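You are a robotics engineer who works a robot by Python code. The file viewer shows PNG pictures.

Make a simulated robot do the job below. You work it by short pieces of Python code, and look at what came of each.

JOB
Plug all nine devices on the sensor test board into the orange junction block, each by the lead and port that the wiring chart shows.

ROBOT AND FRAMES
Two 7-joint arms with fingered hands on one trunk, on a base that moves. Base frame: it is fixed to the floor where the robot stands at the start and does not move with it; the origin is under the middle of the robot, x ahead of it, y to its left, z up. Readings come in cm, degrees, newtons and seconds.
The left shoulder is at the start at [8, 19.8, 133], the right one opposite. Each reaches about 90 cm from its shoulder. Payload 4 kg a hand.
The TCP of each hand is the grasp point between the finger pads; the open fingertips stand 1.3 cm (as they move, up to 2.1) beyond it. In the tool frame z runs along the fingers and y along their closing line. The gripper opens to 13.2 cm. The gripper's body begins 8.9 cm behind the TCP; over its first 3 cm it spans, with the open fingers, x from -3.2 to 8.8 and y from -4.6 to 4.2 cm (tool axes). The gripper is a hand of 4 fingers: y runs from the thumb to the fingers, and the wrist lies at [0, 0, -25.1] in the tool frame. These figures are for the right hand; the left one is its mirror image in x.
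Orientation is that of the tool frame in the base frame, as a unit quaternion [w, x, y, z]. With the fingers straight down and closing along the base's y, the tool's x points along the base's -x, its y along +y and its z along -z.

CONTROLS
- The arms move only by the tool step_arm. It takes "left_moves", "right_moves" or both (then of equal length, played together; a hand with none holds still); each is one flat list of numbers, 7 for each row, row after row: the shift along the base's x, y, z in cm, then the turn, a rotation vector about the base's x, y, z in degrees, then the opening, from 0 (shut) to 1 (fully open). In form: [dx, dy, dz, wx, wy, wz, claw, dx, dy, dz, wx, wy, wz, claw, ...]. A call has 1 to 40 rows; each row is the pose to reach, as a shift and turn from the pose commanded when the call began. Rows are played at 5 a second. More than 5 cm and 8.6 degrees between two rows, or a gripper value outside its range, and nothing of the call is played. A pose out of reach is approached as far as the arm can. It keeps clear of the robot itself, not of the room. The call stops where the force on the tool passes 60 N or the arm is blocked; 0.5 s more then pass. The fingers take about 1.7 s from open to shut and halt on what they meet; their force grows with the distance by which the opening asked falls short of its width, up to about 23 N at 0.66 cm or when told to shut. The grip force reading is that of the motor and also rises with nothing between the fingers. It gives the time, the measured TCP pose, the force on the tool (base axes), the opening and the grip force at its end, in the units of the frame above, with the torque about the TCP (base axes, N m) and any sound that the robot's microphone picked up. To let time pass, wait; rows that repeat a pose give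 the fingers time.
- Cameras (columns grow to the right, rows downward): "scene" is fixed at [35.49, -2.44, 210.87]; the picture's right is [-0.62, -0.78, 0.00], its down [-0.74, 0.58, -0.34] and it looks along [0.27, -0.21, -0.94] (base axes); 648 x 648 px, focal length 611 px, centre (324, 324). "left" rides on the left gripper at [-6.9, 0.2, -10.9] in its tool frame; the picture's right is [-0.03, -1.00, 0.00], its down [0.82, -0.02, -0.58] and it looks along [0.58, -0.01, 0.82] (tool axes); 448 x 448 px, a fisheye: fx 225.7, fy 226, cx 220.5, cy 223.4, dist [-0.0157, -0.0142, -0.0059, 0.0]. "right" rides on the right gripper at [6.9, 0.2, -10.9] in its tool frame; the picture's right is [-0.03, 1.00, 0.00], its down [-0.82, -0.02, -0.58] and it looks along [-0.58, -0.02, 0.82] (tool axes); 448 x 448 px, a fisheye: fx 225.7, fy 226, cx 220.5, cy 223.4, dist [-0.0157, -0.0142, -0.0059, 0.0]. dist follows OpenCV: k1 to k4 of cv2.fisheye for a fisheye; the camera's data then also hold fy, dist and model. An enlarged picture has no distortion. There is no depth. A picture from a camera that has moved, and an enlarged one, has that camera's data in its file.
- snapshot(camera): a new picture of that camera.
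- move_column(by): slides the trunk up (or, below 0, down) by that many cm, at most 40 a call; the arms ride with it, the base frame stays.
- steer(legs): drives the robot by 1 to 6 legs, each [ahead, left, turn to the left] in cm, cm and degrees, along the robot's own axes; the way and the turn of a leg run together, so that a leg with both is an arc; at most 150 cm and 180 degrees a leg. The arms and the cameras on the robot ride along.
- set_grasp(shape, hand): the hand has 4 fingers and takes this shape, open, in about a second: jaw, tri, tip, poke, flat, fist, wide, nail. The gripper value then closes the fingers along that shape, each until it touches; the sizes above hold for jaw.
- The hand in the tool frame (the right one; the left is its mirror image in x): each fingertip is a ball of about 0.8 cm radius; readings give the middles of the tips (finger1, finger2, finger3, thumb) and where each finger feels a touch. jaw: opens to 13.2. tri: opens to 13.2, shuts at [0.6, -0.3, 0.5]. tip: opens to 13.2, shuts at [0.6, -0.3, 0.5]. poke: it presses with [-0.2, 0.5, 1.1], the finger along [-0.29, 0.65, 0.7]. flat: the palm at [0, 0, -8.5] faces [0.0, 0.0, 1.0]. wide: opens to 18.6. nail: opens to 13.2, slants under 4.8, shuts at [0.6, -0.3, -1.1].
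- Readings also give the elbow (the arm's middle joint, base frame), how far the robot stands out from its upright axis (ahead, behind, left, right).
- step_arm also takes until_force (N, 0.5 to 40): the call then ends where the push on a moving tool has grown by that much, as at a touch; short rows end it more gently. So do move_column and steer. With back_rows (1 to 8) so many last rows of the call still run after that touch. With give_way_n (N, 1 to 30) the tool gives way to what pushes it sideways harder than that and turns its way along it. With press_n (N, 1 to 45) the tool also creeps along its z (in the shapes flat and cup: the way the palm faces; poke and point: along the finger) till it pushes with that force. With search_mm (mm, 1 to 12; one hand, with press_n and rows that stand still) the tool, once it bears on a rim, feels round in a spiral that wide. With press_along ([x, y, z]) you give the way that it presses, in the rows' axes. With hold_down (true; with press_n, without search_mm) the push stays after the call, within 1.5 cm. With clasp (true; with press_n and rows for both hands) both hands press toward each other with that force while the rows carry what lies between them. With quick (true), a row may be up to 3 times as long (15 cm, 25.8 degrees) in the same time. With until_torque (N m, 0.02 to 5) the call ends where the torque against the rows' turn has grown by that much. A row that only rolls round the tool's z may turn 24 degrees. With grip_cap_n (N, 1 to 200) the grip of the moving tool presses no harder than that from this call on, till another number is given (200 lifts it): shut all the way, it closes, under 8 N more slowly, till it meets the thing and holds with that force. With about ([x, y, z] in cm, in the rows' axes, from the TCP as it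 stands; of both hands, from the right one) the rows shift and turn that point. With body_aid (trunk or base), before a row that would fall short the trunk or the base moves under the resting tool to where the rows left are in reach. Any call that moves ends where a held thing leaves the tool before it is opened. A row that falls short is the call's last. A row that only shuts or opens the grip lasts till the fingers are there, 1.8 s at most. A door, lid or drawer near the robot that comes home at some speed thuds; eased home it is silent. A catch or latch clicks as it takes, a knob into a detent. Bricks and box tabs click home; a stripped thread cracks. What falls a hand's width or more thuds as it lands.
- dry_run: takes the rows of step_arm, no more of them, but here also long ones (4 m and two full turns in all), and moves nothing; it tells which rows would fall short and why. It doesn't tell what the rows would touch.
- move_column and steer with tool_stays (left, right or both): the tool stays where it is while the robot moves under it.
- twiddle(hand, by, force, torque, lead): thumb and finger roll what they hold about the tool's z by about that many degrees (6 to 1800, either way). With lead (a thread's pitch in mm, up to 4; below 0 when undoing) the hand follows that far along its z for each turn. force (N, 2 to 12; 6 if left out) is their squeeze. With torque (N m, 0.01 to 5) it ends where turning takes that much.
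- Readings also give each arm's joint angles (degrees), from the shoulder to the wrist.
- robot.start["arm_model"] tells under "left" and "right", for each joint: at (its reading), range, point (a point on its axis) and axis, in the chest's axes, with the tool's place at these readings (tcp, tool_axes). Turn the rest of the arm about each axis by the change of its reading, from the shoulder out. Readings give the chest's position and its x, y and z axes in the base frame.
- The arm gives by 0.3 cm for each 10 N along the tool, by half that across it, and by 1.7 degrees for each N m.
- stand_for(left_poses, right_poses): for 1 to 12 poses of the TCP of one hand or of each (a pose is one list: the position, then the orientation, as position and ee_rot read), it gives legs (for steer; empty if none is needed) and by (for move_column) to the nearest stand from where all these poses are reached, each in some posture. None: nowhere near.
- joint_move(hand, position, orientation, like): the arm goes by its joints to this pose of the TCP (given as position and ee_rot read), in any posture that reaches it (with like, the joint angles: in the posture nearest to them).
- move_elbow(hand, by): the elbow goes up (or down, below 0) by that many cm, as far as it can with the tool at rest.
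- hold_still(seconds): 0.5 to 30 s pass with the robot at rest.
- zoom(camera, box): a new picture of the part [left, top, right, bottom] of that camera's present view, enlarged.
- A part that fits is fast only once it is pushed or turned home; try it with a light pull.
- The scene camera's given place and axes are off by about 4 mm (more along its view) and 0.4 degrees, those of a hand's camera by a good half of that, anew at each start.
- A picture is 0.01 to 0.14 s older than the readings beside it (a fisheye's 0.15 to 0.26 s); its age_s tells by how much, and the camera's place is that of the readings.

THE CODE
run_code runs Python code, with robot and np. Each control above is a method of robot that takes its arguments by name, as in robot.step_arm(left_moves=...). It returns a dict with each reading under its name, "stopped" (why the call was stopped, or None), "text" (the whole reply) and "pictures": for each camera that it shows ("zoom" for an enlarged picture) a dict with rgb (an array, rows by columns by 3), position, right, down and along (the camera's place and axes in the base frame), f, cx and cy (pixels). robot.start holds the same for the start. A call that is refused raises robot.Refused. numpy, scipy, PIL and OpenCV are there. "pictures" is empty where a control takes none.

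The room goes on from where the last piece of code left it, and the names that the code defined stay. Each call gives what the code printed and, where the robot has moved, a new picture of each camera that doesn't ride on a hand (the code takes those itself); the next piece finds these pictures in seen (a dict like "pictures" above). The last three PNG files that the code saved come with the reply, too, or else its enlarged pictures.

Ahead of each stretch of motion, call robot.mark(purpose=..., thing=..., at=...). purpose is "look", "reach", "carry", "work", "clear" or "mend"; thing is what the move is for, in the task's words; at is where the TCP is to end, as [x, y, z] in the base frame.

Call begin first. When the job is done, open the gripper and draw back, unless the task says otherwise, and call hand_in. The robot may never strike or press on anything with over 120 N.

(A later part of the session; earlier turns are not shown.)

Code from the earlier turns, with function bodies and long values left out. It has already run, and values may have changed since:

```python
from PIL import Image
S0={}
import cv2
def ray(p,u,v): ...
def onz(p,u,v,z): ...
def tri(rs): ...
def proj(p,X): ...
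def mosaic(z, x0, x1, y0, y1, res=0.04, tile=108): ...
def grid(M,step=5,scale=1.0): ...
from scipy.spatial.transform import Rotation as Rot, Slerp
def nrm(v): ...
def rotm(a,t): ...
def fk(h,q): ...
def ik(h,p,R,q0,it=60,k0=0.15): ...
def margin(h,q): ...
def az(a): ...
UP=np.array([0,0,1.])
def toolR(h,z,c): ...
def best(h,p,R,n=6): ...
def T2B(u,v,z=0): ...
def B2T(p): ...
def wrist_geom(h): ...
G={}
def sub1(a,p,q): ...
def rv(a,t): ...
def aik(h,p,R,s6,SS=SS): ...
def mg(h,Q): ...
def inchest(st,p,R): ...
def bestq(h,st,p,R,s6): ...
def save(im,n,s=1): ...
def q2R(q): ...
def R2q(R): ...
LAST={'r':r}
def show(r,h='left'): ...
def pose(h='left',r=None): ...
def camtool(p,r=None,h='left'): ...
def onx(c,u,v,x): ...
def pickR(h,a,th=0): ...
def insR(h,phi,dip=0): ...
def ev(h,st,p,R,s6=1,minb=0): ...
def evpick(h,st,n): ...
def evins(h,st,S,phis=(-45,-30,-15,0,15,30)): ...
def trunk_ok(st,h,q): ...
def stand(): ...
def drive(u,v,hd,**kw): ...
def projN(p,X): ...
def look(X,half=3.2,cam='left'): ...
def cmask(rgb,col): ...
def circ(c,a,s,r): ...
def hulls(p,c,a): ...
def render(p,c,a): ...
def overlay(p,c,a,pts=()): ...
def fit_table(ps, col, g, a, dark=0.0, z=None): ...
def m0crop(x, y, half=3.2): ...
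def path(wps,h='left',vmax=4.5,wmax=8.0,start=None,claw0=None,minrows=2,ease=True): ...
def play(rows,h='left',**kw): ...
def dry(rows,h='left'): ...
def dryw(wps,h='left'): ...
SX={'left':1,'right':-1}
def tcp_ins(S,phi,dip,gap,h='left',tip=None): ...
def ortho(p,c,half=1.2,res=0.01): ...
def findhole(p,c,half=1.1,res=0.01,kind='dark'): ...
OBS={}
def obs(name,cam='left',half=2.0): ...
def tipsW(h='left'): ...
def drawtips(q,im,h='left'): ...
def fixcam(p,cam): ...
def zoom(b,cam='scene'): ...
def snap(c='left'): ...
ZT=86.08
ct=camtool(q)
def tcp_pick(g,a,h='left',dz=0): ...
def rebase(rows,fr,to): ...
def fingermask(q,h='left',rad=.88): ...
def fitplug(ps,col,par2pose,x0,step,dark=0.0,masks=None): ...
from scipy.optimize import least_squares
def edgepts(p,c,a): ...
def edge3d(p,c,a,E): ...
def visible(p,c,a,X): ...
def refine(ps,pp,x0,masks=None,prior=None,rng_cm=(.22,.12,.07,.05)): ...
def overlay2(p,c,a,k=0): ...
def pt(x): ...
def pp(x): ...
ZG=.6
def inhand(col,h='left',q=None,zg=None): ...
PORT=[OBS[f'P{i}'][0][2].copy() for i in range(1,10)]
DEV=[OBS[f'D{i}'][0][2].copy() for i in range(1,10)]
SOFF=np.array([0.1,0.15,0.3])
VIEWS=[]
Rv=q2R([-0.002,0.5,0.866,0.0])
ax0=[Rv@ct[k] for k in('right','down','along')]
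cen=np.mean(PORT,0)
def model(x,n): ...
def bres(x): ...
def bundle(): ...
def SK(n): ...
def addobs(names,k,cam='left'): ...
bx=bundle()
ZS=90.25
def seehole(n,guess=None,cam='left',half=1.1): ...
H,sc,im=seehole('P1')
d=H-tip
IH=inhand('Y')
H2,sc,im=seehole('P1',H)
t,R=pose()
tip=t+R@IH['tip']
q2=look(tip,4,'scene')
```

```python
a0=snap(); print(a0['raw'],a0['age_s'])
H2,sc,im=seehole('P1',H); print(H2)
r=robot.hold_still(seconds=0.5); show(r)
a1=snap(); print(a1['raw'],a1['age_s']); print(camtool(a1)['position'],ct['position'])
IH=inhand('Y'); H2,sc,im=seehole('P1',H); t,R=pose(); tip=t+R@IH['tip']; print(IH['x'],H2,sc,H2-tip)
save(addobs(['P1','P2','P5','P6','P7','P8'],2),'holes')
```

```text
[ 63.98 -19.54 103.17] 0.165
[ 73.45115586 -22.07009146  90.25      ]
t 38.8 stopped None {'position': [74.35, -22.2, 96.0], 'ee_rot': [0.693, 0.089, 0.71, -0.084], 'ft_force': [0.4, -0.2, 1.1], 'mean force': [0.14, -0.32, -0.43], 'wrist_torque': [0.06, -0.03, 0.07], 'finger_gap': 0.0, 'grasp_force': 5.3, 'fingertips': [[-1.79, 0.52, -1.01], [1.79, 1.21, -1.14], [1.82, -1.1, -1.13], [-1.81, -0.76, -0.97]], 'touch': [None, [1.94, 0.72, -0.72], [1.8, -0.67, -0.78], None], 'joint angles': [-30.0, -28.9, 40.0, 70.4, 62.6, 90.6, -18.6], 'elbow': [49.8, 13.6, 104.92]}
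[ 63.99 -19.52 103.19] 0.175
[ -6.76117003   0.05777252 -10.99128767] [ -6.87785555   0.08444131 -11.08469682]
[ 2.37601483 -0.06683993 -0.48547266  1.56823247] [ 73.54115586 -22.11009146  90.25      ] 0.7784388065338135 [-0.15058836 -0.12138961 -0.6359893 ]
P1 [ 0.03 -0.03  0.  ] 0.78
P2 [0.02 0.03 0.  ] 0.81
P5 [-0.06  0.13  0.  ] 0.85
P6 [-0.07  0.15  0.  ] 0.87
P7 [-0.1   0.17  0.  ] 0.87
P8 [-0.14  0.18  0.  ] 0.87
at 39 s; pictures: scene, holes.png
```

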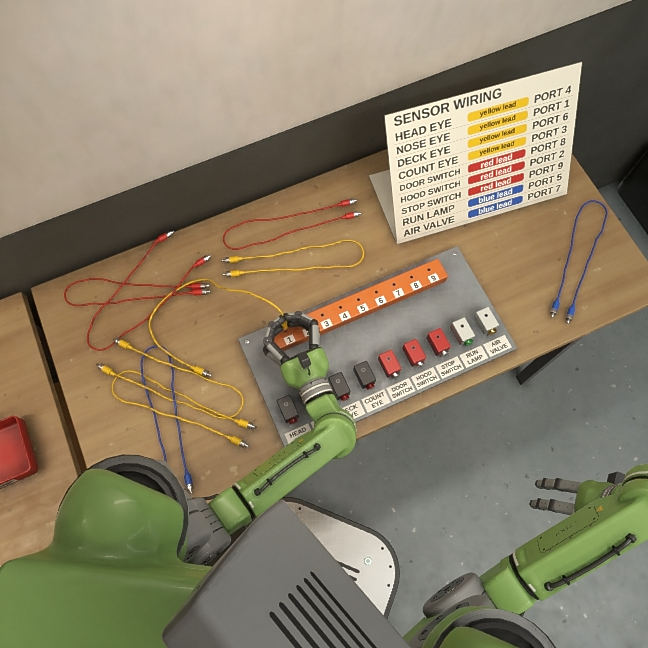

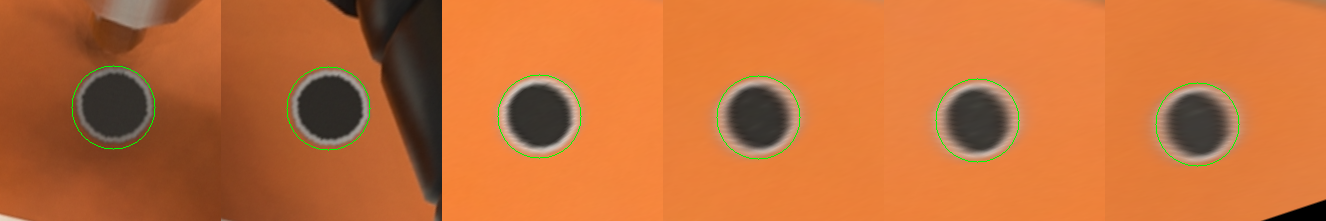

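```python
CT={'left':dict(pos=np.array([-6.9,.2,-10.9]),A=Rot.from_matrix(np.array([[-.0245,-.9997,.0008],[.8151,-.0204,-.5790],[.5789,-.0139,.8153]])).as_matrix())}
def picpose(q,h='left'):
    Aw=np.array([q['right'],q['down'],q['along']]); R=Rot.from_matrix(Aw.T@CT[h]['A']).as_matrix(); return q['raw']-R@CT[h]['pos'],R
def fingermask(q,h='left',rad=.88):
    t,R=picpose(q,h); m=np.zeros(q['rgb'].shape[:2],np.uint8); ft=np.array(LAST['r'][h+'_fingertips'])
    for f,s in zip(ft,(1,1,-1,-1)):
        pts=[]
        for c in (f,f+[0,2.3*s,-.9]):
            c=t+R@c; d=c-q['position'];L=np.linalg.norm(d); pts.append(projN(q,circ(c,d/L,0,rad)))
        cv2.fillConvexPoly(m,cv2.convexHull(np.round(np.vstack(pts)).astype(np.int32)),1)
    return m>0
def inhand(col,h='left',q=None,zg=None):
    t,R=pose(h); ft=np.array(LAST['r'][h+'_fingertips']); m=(ft[1]+ft[2])/2; sx=SX[h]; zg=ZG if zg is None else zg
    q=q or look(t+R@(m+[0.6*sx,0,.6]),3.0,h); mk=[fingermask(q,h)]; t,R=picpose(q,h)
    def pt(x):
        a=nrm([sx,np.tan(np.radians(x[3])),np.tan(np.radians(x[2]))]); g=np.array([1.8*sx,x[1],-1.135+zg]); return g+a*x[0],a
    def pp(x): c,a=pt(x); return t+R@c,R@a
    y=fitplug([q],col,lambda y:pp([y[0],y[1],0,y[2]]),[2.2,m[1],0],[.4,.2,4],masks=mk)
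    x=refine([q],pp,[y[0]+.04,y[1],0,y[2]],mk)
    c,a=pt(x); return dict(x=x,c=c,a=a,tip=c+.95*a,tipW=t+R@(c+.95*a),aW=R@a,q=q,im=overlay2(q,*pp(x)),rms=LAST['rms'])
VIEWS[:]=[v for v in VIEWS if v[1]!=1]; bx=bundle()
IH=inhand('Y'); H2,sc,im=seehole('P1',H); d=H2-IH['tipW']; print(IH['x'],IH['aW'],d)
rows=[[d[0],d[1],-.15,0,0,0,0]]+[[d[0],d[1],-z,0,0,0,0] for z in np.arange(.3,2.11,.15)]
r=play(rows,until_force=5)
IH2=inhand('Y'); print(IH2['x'],IH2['tipW'])
save(IH2['im'],'fit',1.8)
```

```text
[-3.850e-02  4.774e-01 -3.597e-01  1.140e-02 -5.800e-03  5.420e-02
  1.846e-01  7.010e-02 -7.900e-03  2.000e-04 -8.300e-03] 
 [0.0632 0.0645 0.0408 0.0016 0.0019 0.0494 0.056  0.067  0.0019 0.0018
 0.0013] rms 0.028840157647329424
[ 2.3998201   0.02659538 -0.64896714  1.67477196] [-0.02836242  0.04096899 -0.99875779] [-0.14769302 -0.12140832 -0.62534932]
t 41.5 stopped stopped in row 11 (left hand): the force on the tool changed by as much as was asked; the commanded pose now lies on the row's line, as far along as the tool got {'position': [74.19, -22.44, 94.82], 'ee_rot': [0.692, 0.089, 0.711, -0.083], 'ft_force': [-0.4, 0.3, 2.2], 'wrist_torque': [0.0, 0.01, -0.03], 'finger_gap': 0.0, 'grasp_force': 5.1, 'fingertips': [[-1.79, 0.52, -1.01], [1.79, 1.21, -1.14], [1.82, -1.1, -1.13], [-1.81, -0.76, -0.97]], 'touch': [None, [2.15, 0.65, -0.59], [1.62, -0.58, -0.67], None], 'joint angles': [-30.3, -27.2, 38.5, 68.3, 62.1, 91.0, -16.9], 'elbow': [49.92, 13.34, 104.53]}
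  >> left joints allow a turn about the tool's z of: [170.0, -190.0] | stopped in row 11 (left hand): the force on the tool changed by as much as was asked; the commanded pose now lies on the row's line, as far along as the tool got
[2.35315184 0.03548345 2.33236088 3.20955272] [ 73.84623319 -22.13306022  89.76587566]
at 42 s; pictures: scene, fit.png
```

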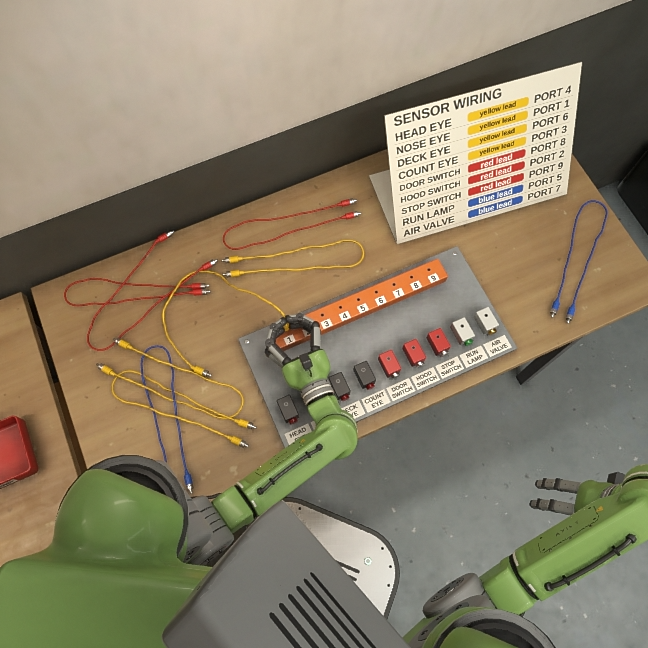

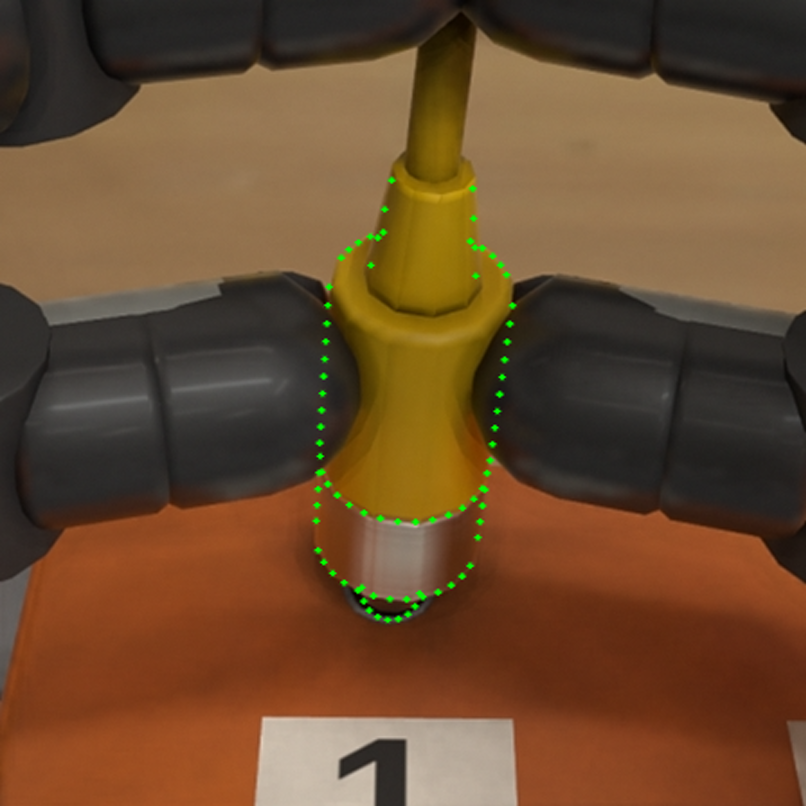

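```python
r=play([[0,0,0,0,0,0,0]]*2,grip_cap_n=12)
r=play([[0,0,-z,0,0,0,0] for z in np.arange(.15,1.36,.15)],until_force=12)
IH2=inhand('Y'); print(IH2['x'],IH2['tipW'])
save(IH2['q']['rgb'],'fit',1.8)
```

```text
t 42.0 stopped None {'position': [74.19, -22.44, 94.82], 'ee_rot': [0.693, 0.089, 0.71, -0.084], 'ft_force': [-0.8, 0.4, 2.3], 'mean force': [0.58, 0.31, 2.16], 'wrist_torque': [-0.01, -0.04, 0.03], 'finger_gap': 0.0, 'grasp_force': 11.5, 'fingertips': [[-1.77, 0.4, -0.92], [1.79, 1.21, -1.14], [1.87, -1.12, -1.13], [-1.81, -0.76, -0.97]], 'touch': [None, [2.09, 0.72, -0.55], [1.73, -0.56, -0.55], None], 'joint angles': [-30.3, -27.2, 38.5, 68.3, 62.1, 91.0, -16.9], 'elbow': [49.92, 13.34, 104.53]}
  >> left joints allow a turn about the tool's z of: [170.0, -190.0]
t 44.4 stopped stopped in row 9 (left hand): the force on the tool changed by as much as was asked; the commanded pose now lies on the row's line, as far along as the tool got {'position': [74.21, -22.37, 94.21], 'ee_rot': [0.694, 0.089, 0.71, -0.084], 'ft_force': [-0.1, 0.8, -2.2], 'wrist_torque': [0.0, 0.0, 0.02], 'finger_gap': 0.0, 'grasp_force': 12.5, 'fingertips': [[-1.77, 0.4, -0.92], [1.79, 1.21, -1.14], [1.87, -1.12, -1.13], [-1.89, -0.8, -0.85]], 'touch': [None, [2.03, 0.74, -0.69], [1.91, -0.55, -0.61], None], 'joint angles': [-30.3, -26.6, 37.8, 67.5, 61.7, 91.0, -15.8], 'elbow': [49.91, 12.8, 104.32]}
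  >> left joints allow a turn about the tool's z of: [170.0, -190.0] | heard: snap | stopped in row 9 (left hand): the force on the tool changed by as much as was asked; the commanded pose now lies on the row's line, as far along as the tool got
[2.33713563 0.08126512 2.63107715 2.24140035] [ 73.75296756 -22.13459679  89.24982644]
at 44 s; pictures: scene, fit.png
```

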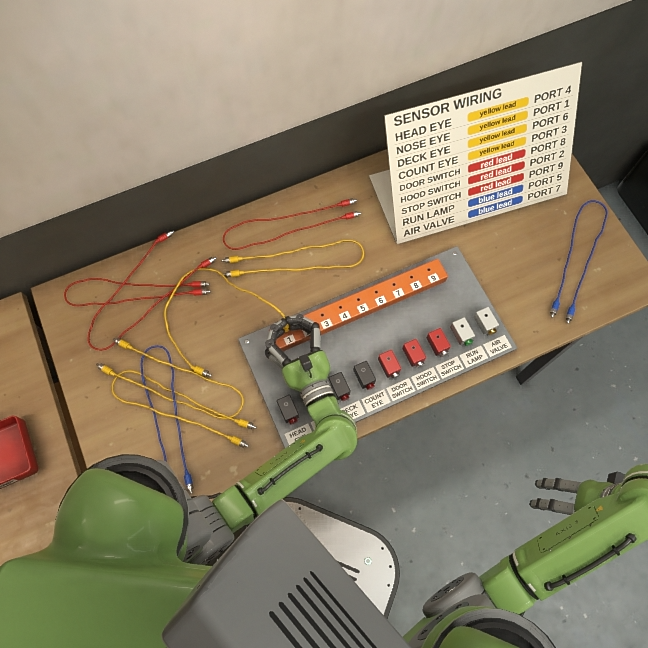

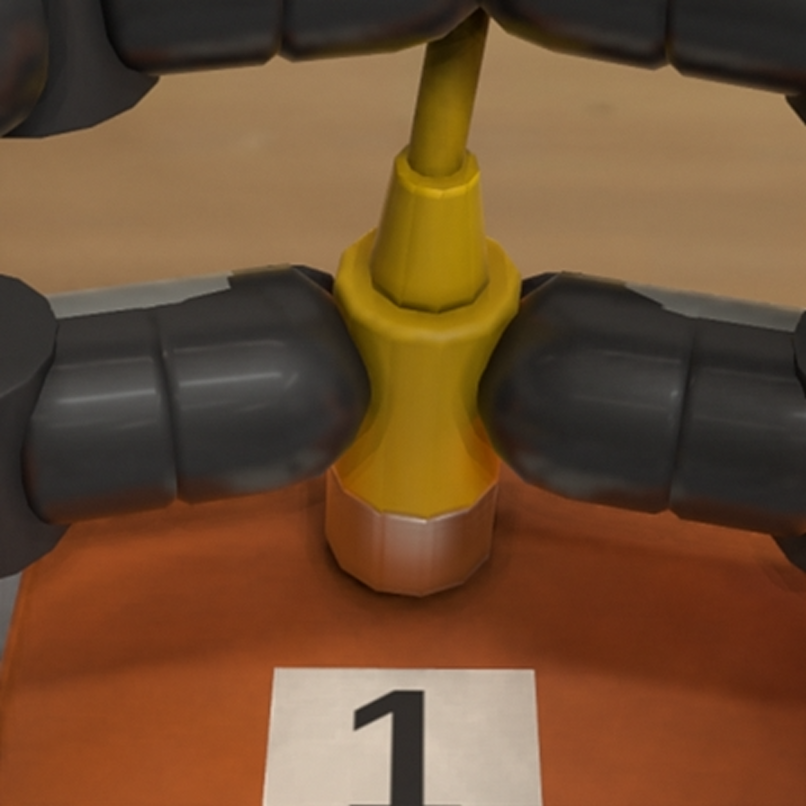

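```python
M1=mosaic(86.4,55,120,-45,25)
Image.fromarray(grid(M1,5,0.8)).save('map.png')
```

```text
at 45 s; pictures: map.png
```

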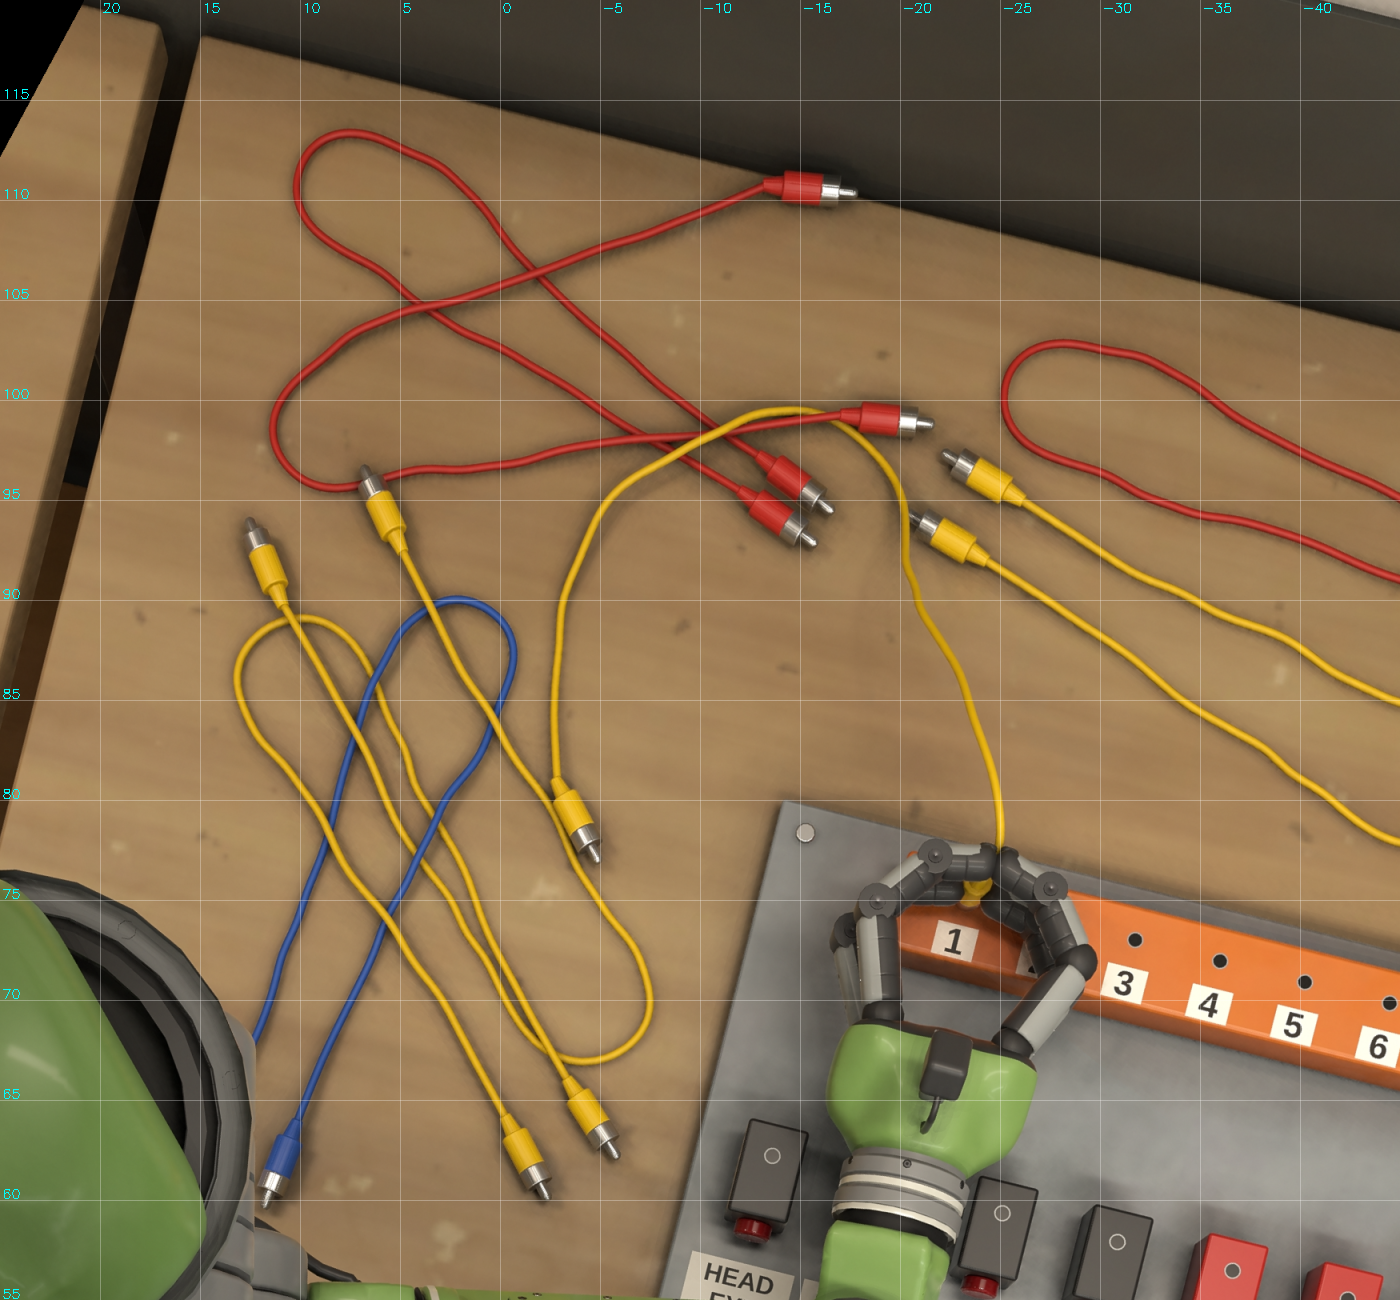

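```python
def fit_table(ps,col,g,a,dark=0.0,z=None,hand=None,tilt=False):
    z=ZT+.7 if z is None else z
    pp=lambda x:(np.array([x[0],x[1],z])+2*az(x[2]),az(x[2]))
    mk=[fingermask(p,hand) if hand and 'raw' in p else None for p in ps]
    x=fitplug(ps,col,pp,[g[0],g[1],a],[.4,.4,6],masks=mk)
    x=refine(ps,pp,x,mk); return x,[overlay2(p,*pp(x)) for p in ps]
def scene_plug(col,g,a):
    q=look([g[0],g[1],86.4],4,'scene'); x,o=fit_table([q],col,g,a,z=86.45); return x+np.r_[SCO,0],o[0]
SCO=np.array([0.0,0.45])
xs,im=scene_plug('Y',(79.7,-3.6),-152); print(xs); save(im,'sc',1.2)
def settle(rows,n=1): return np.r_[rows,np.repeat(rows[-1:],n,0)]
def release_rows(wps,h='left',op=.165,back=3.2,**kw):
    t,R=pose(h); z=R[:,2]
    r0=np.array([[0,0,0,0,0,0,op],[*(-z*.5),0,0,0,op]])
    p0=t-z*.5
    rest=path([(t-z*back+[0,0,.8],R,op)]+list(wps),h,start=(p0,R),claw0=op,**kw)
    return np.r_[r0,rebase(rest,(p0,R),(t,R))]
pg,Rg=tcp_pick(xs[:2],xs[2],dz=2.6)
t,R=pose(); sl=Slerp([0,1],Rot.from_matrix([R,Rg]))
rows=settle(release_rows([(np.array([70,-15,101]),sl(.3).as_matrix(),.18),(pg+[-1,-1,7],sl(.9).as_matrix(),.19),(pg,Rg,.19)])); dry(rows)
```

```text
[  79.32569232   -2.94049708 -162.38220105]
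dry 18 every row is in reach
left fingertips at the last pose, as now bent (base frame): [[82.6, -1.5, 89.6], [78.9, -1.9, 89.7], [79.6, -4.0, 89.7], [83.0, -2.7, 89.5]]
at 45 s; pictures: scene, sc.png
```

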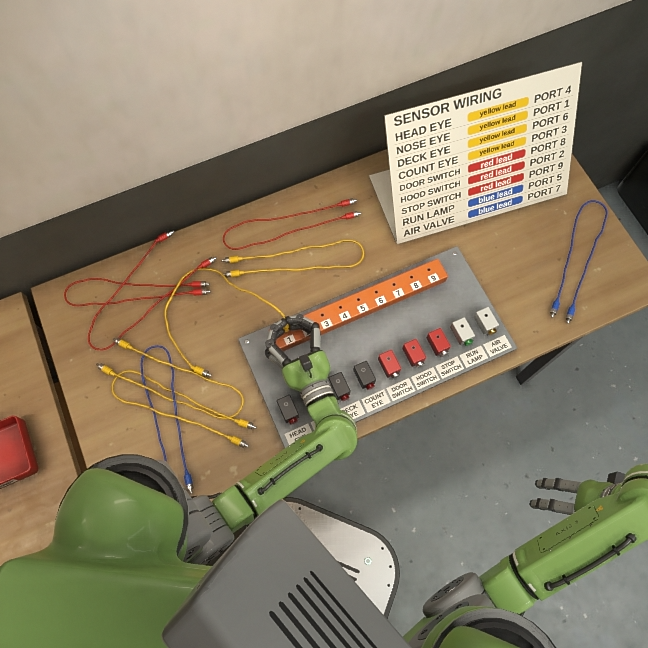

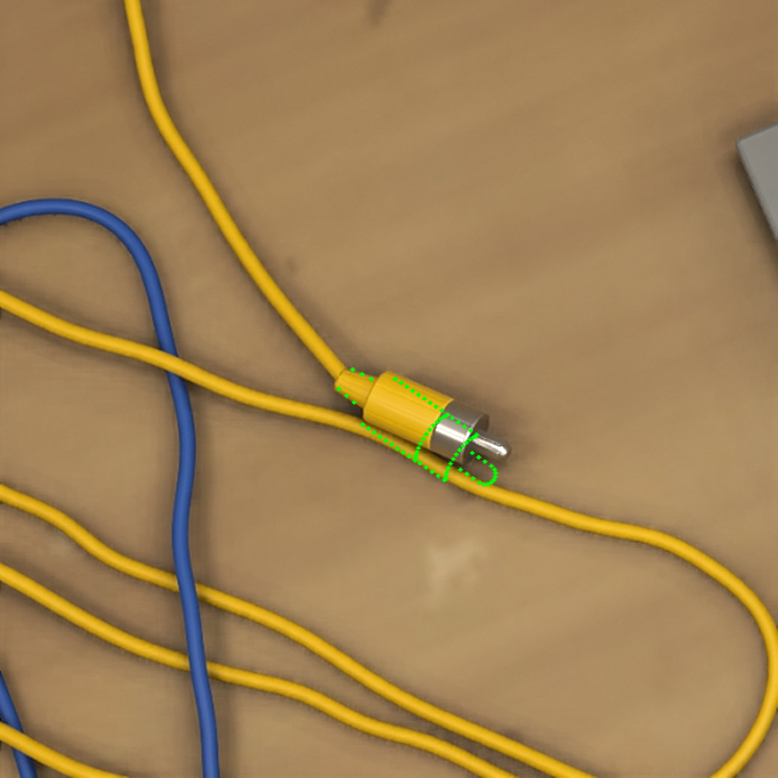

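```python
def fit_ends(q,tip,boot,z,hand=None):
    A=onz(q,*tip,z);Bp=onz(q,*boot,z); a=np.degrees(np.arctan2(*(A-Bp)[1::-1])); g=(A+Bp)/2-0.575*az(a)
    return fit_edge(q,[g[0],g[1],a],z,hand)
def fit_edge(q,x0,z=None,hand=None,**kw):
    z=ZT+.7 if z is None else z
    pp=lambda x:(np.array([x[0],x[1],z])+2*az(x[2]),az(x[2]))
    x=refine([q],pp,x0,[fingermask(q,hand) if hand else None],**kw); return x,overlay2(q,*pp(x))
q=look([79.7,-3.6,86.4],4,'scene'); xs,im=fit_ends(q,(509/1.2,452/1.2),(339/1.2,380/1.2),86.45); xs[:2]+=SCO; print(xs)
pg,Rg=tcp_pick(xs[:2],xs[2],dz=2.6)
t,R=pose(); sl=Slerp([0,1],Rot.from_matrix([R,Rg]))
rows=settle(release_rows([(np.array([70,-15,101]),sl(.3).as_matrix(),.18),(pg+[-1,-1,7],sl(.9).as_matrix(),.19),(pg,Rg,.19)]))
robot.mark(purpose='clear',thing='yellow plug in port 1',at=(t-3.2*R[:,2]).tolist())
r=play(rows[:4])
robot.mark(purpose='reach',thing='yellow lead, plug for NOSE EYE',at=(pg-[0,0,2.6]).tolist())
rows=settle(path([(np.array([70,-15,101]),sl(.3).as_matrix(),.18),(pg+[-1,-1,7],sl(.9).as_matrix(),.19),(pg,Rg,.19)]))
r=play(rows)
q=look([xs[0],xs[1],86.8],3.4); x2,im2=fit_edge(q,xs,hand='left',rng_cm=(.4,.25,.12,.07,.05)); print(x2)
save(np.hstack([snap()['rgb'],im2]),'fit',1.8)
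```

```text
[  79.39157982   -3.16765596 -152.51815691]
t 46.8 stopped None {'position': [70.44, -20.38, 96.63], 'ee_rot': [0.656, 0.066, 0.747, -0.079], 'ft_force': [0.6, 0.2, -0.6], 'wrist_torque': [0.03, -0.03, 0.0], 'finger_gap': 2.24, 'grasp_force': 0.0, 'fingertips': [[-1.82, 1.95, -1.1], [1.78, 1.87, -1.13], [1.77, -1.94, -1.11], [-1.84, -1.87, -1.1]], 'joint angles': [-37.9, -33.1, 44.0, 75.5, 64.6, 103.4, -27.3], 'elbow': [50.32, 14.9, 105.44]}
  >> left joints allow a turn about the tool's z of: [160.0, -200.0]
t 49.5 stopped stopped in row 10 (left hand): the arm was blocked (arm near the robot's body); the commanded pose is now the measured one {'position': [74.9, -7.8, 99.31], 'ee_rot': [0.291, -0.124, 0.948, -0.034], 'ft_force': [0.5, -0.6, 0.2], 'wrist_torque': [0.01, -0.05, 0.0], 'finger_gap': 2.42, 'grasp_force': 0.0, 'fingertips': [[-1.78, 1.98, -1.06], [1.82, 2.07, -1.14], [1.78, -2.04, -1.11], [-1.8, -2.02, -1.14]], 'joint angles': [-1.5, -47.9, 62.3, 107.5, 103.5, 128.6, -71.5], 'elbow': [47.57, 16.37, 107.16]}
  >> left joints allow a turn about the tool's z of: [110.0, -270.0] | stops so far: 1 | stopped in row 10 (left hand): the arm was blocked (arm near the robot's body); the commanded pose is now the measured one
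numpy/_core/fromnumeric.py:3860: RuntimeWarning: Mean of empty slice.
  return _methods._mean(a, axis=axis, dtype=dtype,
numpy/_core/_methods.py:144: RuntimeWarning: invalid value encountered in scalar divide
  ret = ret.dtype.type(ret / rcount)
[-831.80723425 -476.14496902 -153.20610459]
at 50 s; pictures: scene, fit.png
```

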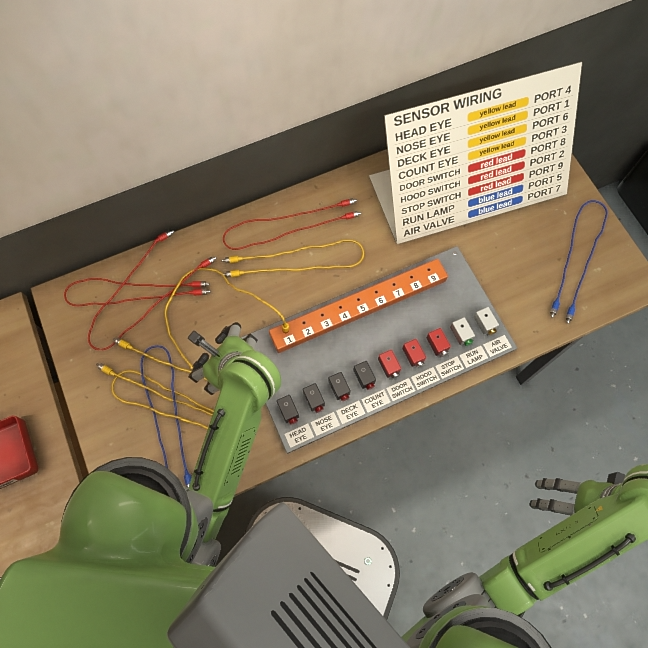

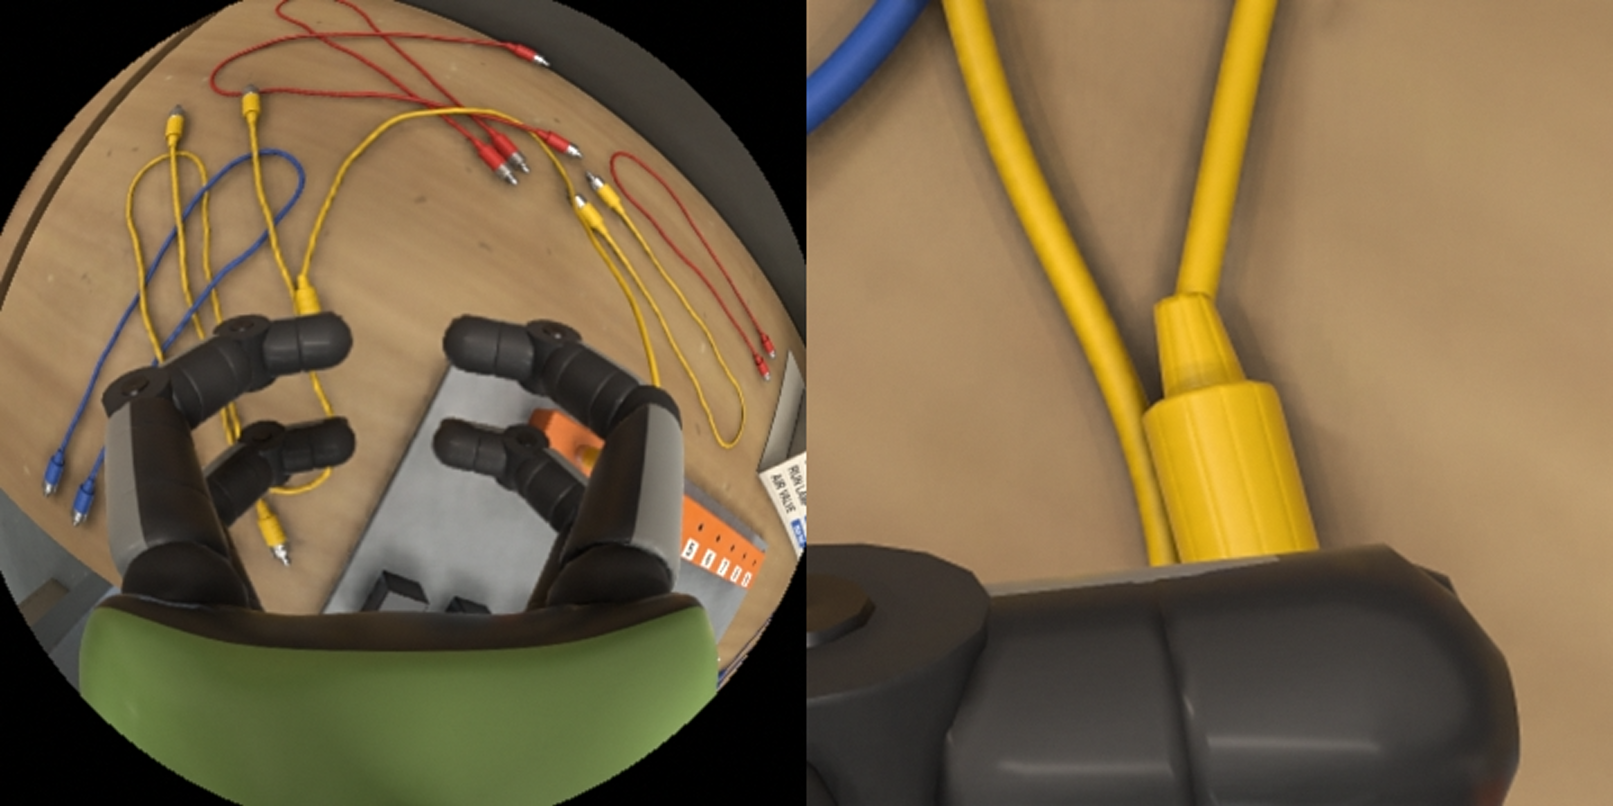

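```python
print(LAST['r']['text'])
cp=np.array(LAST['r']['chest position']); CA=np.array(LAST['r']['chest axes'])
sc=S0['scene']
for z in (120,130,140,150,160):
    print(z,[(CA@(onz(sc,u,v,z)-cp)).round(1).tolist() for u,v in [(283,501),(405,638),(170,640)]])
a=zoom([150,448,350,648]); pr=snap('right'); save(np.hstack([a['rgb'],cv2.resize(pr['rgb'],(648,648))]),'sc',1.2)
```

```text
t: 49.5
left_position: [74.9, -7.8, 99.31]
left_ee_rot: [0.291, -0.124, 0.948, -0.034]
left_ft_force: [0.5, -0.6, 0.2]
left_wrist_torque: [0.01, -0.05, 0.0]
left_finger_gap: 2.42
left_grasp_force: 0.0
left_shape: nail
left_fingertips: [[-1.78, 1.98, -1.06], [1.82, 2.07, -1.14], [1.78, -2.04, -1.11], [-1.8, -2.02, -1.14]]
left_joint angles: [-1.5, -47.9, 62.3, 107.5, 103.5, 128.6, -71.5]
left_elbow: [47.57, 16.37, 107.16]
right_position: [12.65, -41.03, 98.79]
right_ee_rot: [0.0, 0.501, 0.865, 0.0]
right_ft_force: [-0.1, 0.0, -0.7]
right_wrist_torque: [-0.01, -0.01, -0.01]
right_finger_gap: 13.18
right_grasp_force: 0.0
right_shape: jaw
right_fingertips: [[1.79, 7.35, 0.52], [-1.8, 7.41, 0.4], [-1.77, -7.39, 0.51], [1.82, -7.39, 0.44]]
right_joint angles: [35.2, -37.6, 88.7, 67.1, 105.5, 164.2, -19.6]
right_elbow: [15.18, -12.54, 112.79]
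left joints allow a turn about the tool's z of: [110.0, -270.0]
trunk travel left (down, up): [-74.7, 9.3]
robot x, y, heading: [29.16, 9.33, -59.8]
stands out: [43.9, 27.5, 34.6, 47.5]
chest position: [28.92, 9.34, 133.76]
chest axes: [[0.4993, -0.8664, -0.0004], [0.8664, 0.4993, 0.0006], [-0.0003, -0.0006, 1.0]]
stops so far: 1
stopped in row 10 (left hand): the arm was blocked (arm near the robot's body); the commanded pose is now the measured one
120 [[17.1, 7.6, -13.8], [6.9, -14.4, -13.7], [-4.8, 14.6, -13.8]]
130 [[16.7, 6.7, -3.8], [7.6, -12.8, -3.7], [-2.8, 13.0, -3.8]]
140 [[16.3, 5.9, 6.2], [8.4, -11.3, 6.2], [-0.8, 11.4, 6.2]]
150 [[15.9, 5.0, 16.2], [9.1, -9.7, 16.2], [1.2, 9.7, 16.2]]
160 [[15.5, 4.2, 26.2], [9.8, -8.1, 26.2], [3.2, 8.1, 26.2]]
at 50 s; pictures: sc.png
```

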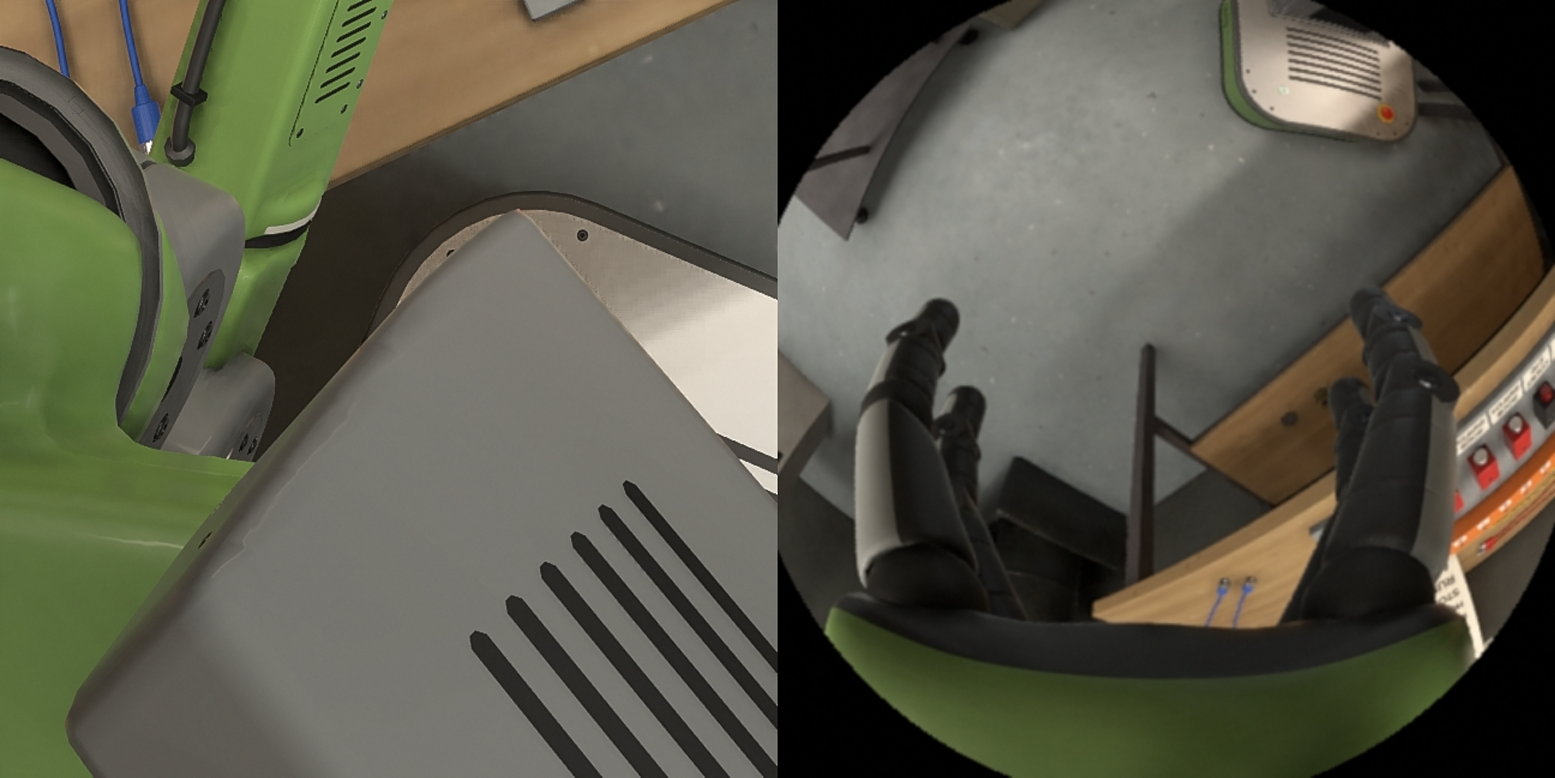

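```python
print('cart',[B2T(onz(pr,u/1.736,v/1.736,0)).round(0) for u,v in [(862-778,218),(968-778,40),(825-778,430),(1015-778,458),(1148-778,347)]])
def sim(rows,h='left',st=None,start=None,q0=None,verbose=True):
    """follow the rows with the closed-form solver, keeping near the last joints"""
    p0,R0=start or pose(h); q=np.array(LAST['r'][h+'_joint angles'] if q0 is None else q0,float); st=st or stand(); out=[]
    for a in rows:
        p,R=inchest(st,p0+a[:3],Rot.from_rotvec(np.radians(a[3:6])).as_matrix()@R0)
        Q=aik(h,p,R,np.sign(q[5]),np.radians(np.arange(10,150,1.5)))
        W=p-25.1*R[:,2]-G[h]['P'][1]
        if len(Q):
            M=mg(h,Q); c=((Q-q)**2).sum(1)*.02+(np.maximum(0,25-M)**2).sum(1)*.1+1e4*(M.min(1)<0); qn=Q[c.argmin()]; ok=M[c.argmin()].min()
            out.append([np.hypot(W[0],W[1]),np.linalg.norm(W),ok,np.abs(qn-q).max(),*qn]); q=qn
        else: out.append([np.hypot(W[0],W[1]),np.linalg.norm(W),-99,0,*q])
    o=np.array(out)
    if verbose: print('sim n',len(o),'wrist radius min',o[:,0].min().round(1),'dist',o[:,1].min().round(1),o[:,1].max().round(1),'margin',o[:,2].min().round(1),'step',o[:,3].max().round(1),'J2min',o[:,5].min().round(),'J6',np.abs(o[:,9]).min().round(),np.abs(o[:,9]).max().round(),'end',o[-1,4:].round())
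    return o
t,R=pose()
rows=settle(path([(pg+[-.5,-.5,6],Slerp([0,1],Rot.from_matrix([R,Rg]))(.9).as_matrix(),.19),(pg,Rg,.19)],wmax=7,vmax=3.5)); sim(rows); dry(rows)
r=play(rows)
q=look([xs[0],xs[1],86.8],3.4); x2,im2=fit_edge(q,xs,hand='left',rng_cm=(.4,.25,.12,.07,.05)); print(x2)
save(np.hstack([snap()['rgb'],im2]),'fit',1.8)
```

```text
cart [array([ -53., -105.]), array([-53., -36.]), array([ -46., -231.]), array([  49., -157.]), array([ 56., -80.])]
sim n 9 wrist radius min 23.7 dist 27.1 39.8 margin 16.3 step 10.7 J2min -44.0 J6 133.0 148.0 end [ 34. -31.  66.  72. 128. 138. -89.]
dry 9 every row is in reach
left fingertips at the last pose, as now bent (base frame): [[81.7, 0.2, 89.6], [78.5, -1.4, 89.6], [80.4, -5.0, 89.7], [83.6, -3.3, 89.7]]
t 50.8 stopped stopped in row 2 (left hand): the arm was blocked (arm near the robot's body); the commanded pose is now the measured one {'position': [75.47, -7.34, 99.29], 'ee_rot': [0.277, -0.13, 0.952, -0.032], 'ft_force': [0.4, 0.3, 0.0], 'wrist_torque': [0.03, 0.04, -0.01], 'finger_gap': 2.42, 'grasp_force': 0.1, 'fingertips': [[-1.78, 1.98, -1.06], [1.82, 2.07, -1.14], [1.78, -2.04, -1.11], [-1.79, -2.12, -1.1]], 'joint angles': [1.2, -44.2, 60.5, 110.1, 100.3, 135.5, -79.6], 'elbow': [48.0, 15.17, 105.23]}
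  >> left joints allow a turn about the tool's z of: [110.0, -280.0] | stops so far: 2 | stopped in row 2 (left hand): the arm was blocked (arm near the robot's body); the commanded pose is now the measured one
[-389.02830507 -245.82810941 -151.59363761]
at 51 s; pictures: scene, fit.png
```

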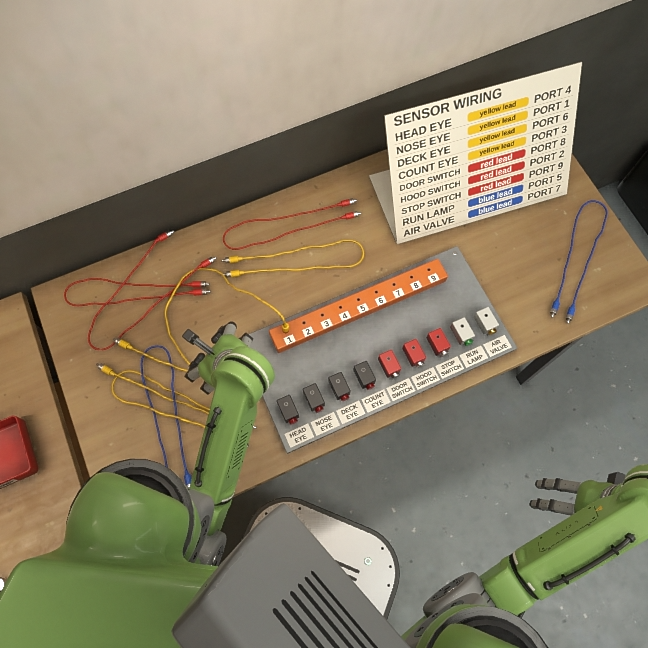

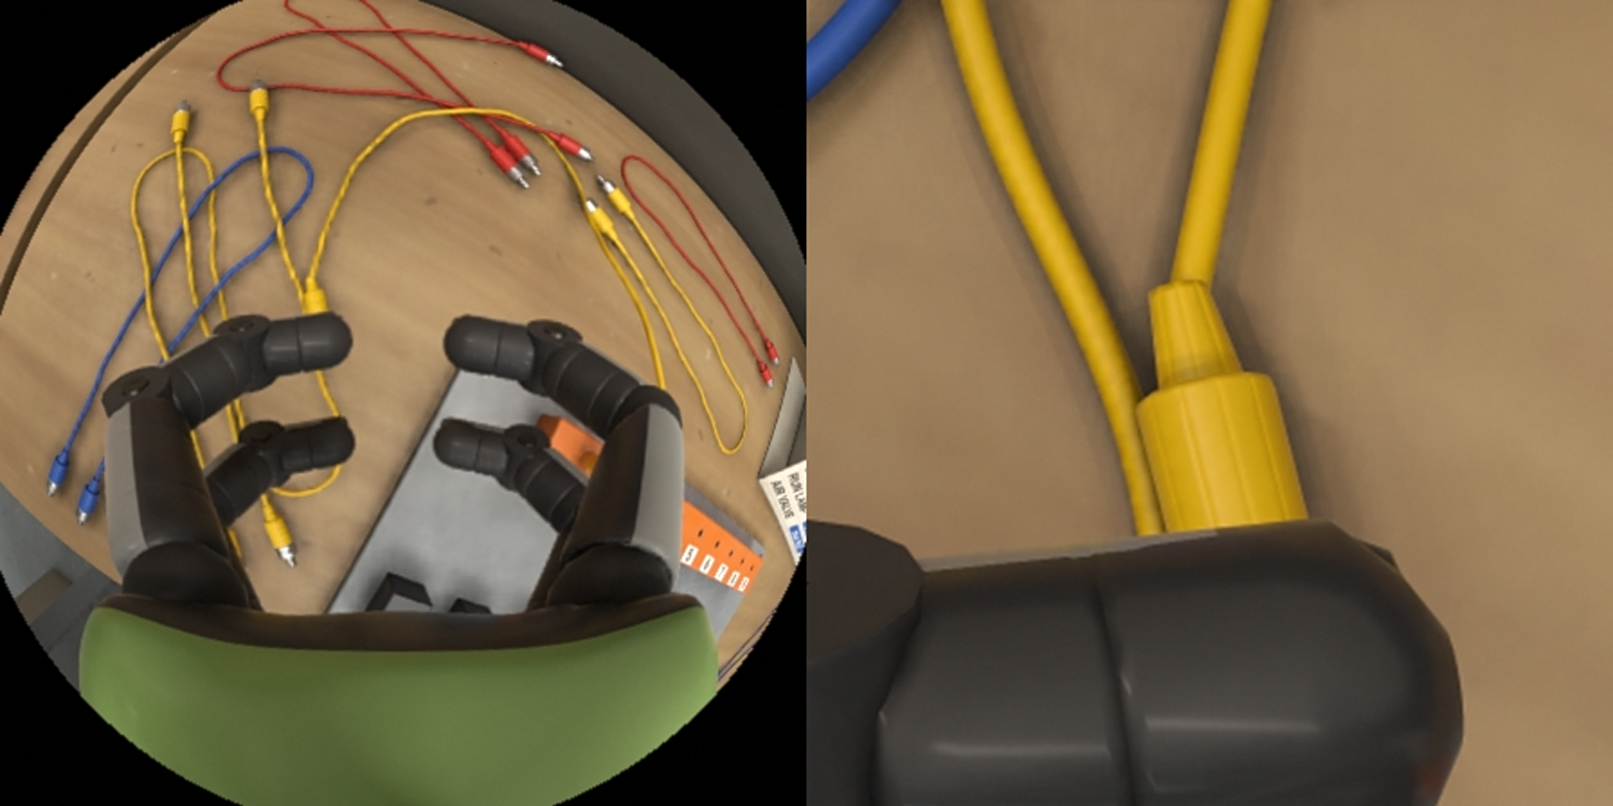

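```python
t,R=pose(); d=np.array([.52,-.855,0])*6+[0,0,-1.5]
rows=np.array([[*(d*s),0,0,0,.19] for s in (.15,.4,.7,1)]); sim(rows); dry(rows)
robot.mark(purpose='mend',thing='arm folded too near the trunk',at=(t+d).tolist())
r=play(rows); print(stand())
```

```text
sim n 4 wrist radius min 24.4 dist 27.4 32.5 margin 23.7 step 5.3 J2min -42.0 J6 135.0 135.0 end [  1. -28.  53. 100. 101. 135. -78.]
dry 4 every row is in reach
left fingertips at the last pose, as now bent (base frame): [[79.0, -10.1, 99.3], [76.0, -11.0, 97.5], [77.0, -15.0, 98.0], [79.9, -14.1, 99.9]]
t 52.7 stopped None {'position': [78.59, -12.51, 97.68], 'ee_rot': [0.277, -0.13, 0.952, -0.032], 'ft_force': [0.7, 0.5, 0.5], 'wrist_torque': [-0.01, 0.0, 0.01], 'finger_gap': 2.42, 'grasp_force': 0.1, 'fingertips': [[-1.78, 1.98, -1.06], [1.82, 2.07, -1.14], [1.78, -2.04, -1.11], [-1.79, -2.12, -1.1]], 'joint angles': [1.2, -31.2, 57.7, 98.0, 102.6, 132.5, -76.5], 'elbow': [50.87, 10.48, 104.59]}
  >> left joints allow a turn about the tool's z of: [110.0, -270.0] | stops so far: 2
(np.float64(26.081978322772986), np.float64(16.039688487324185), -59.8, 132.34)
at 53 s; pictures: scene
```

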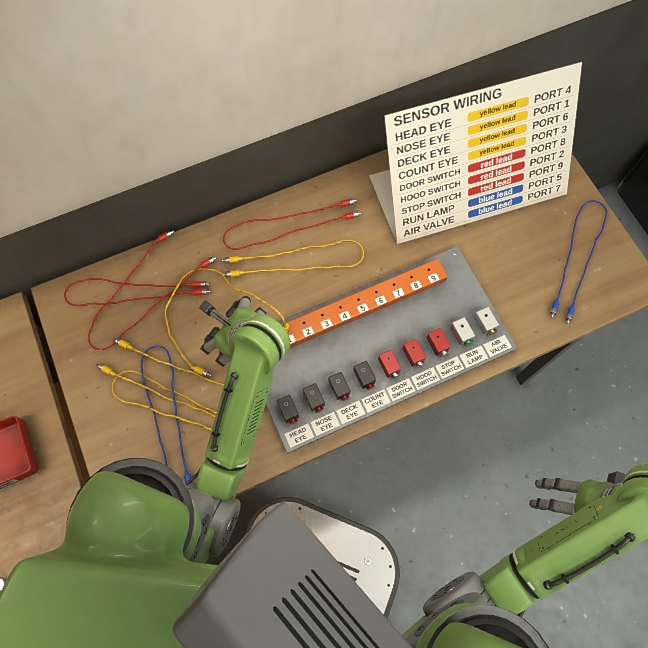

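```python
t,R=pose()
rows=settle(path([(pg+[0,-2.5,5],Slerp([0,1],Rot.from_matrix([R,Rg]))(.85).as_matrix(),.19),(pg,Rg,.19)],wmax=7,vmax=3.5)); o=sim(rows); print(o[:,5].round())
robot.mark(purpose='reach',thing='yellow lead, plug for NOSE EYE',at=(pg-[0,0,2.6]).tolist())
if o[:,5].min()>-36:
    r=play(rows)
    q=look([xs[0],xs[1],86.8],3.4); x2,im2=fit_edge(q,xs,hand='left',rng_cm=(.4,.25,.12,.07,.05)); print(x2)
    save(np.hstack([snap()['rgb'],im2]),'fit',1.8)
```

```text
sim n 9 wrist radius min 29.7 dist 32.4 39.1 margin 17.8 step 7.9 J2min -34.0 J6 137.0 146.0 end [ 34. -32.  70.  71. 126. 140. -91.]
[-30. -30. -33. -34. -34. -32. -32. -32. -32.]
t 54.8 stopped None {'position': [80.89, -2.36, 88.63], 'ee_rot': [0.002, -0.239, 0.971, 0.0], 'ft_force': [-0.5, -0.2, 0.1], 'wrist_torque': [0.01, -0.02, -0.03], 'finger_gap': 2.42, 'grasp_force': 0.1, 'fingertips': [[-1.78, 1.98, -1.06], [1.82, 2.07, -1.14], [1.78, -2.04, -1.11], [-1.79, -2.12, -1.1]], 'joint angles': [34.7, -27.7, 61.1, 78.4, 121.5, 145.7, -95.4], 'elbow': [54.18, 10.49, 105.62]}
  >> left joints allow a turn about the tool's z of: [80.0, -280.0] | stops so far: 2
[  78.99504505   -3.10533967 -151.65516333]
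at 55 s; pictures: scene, fit.png
```

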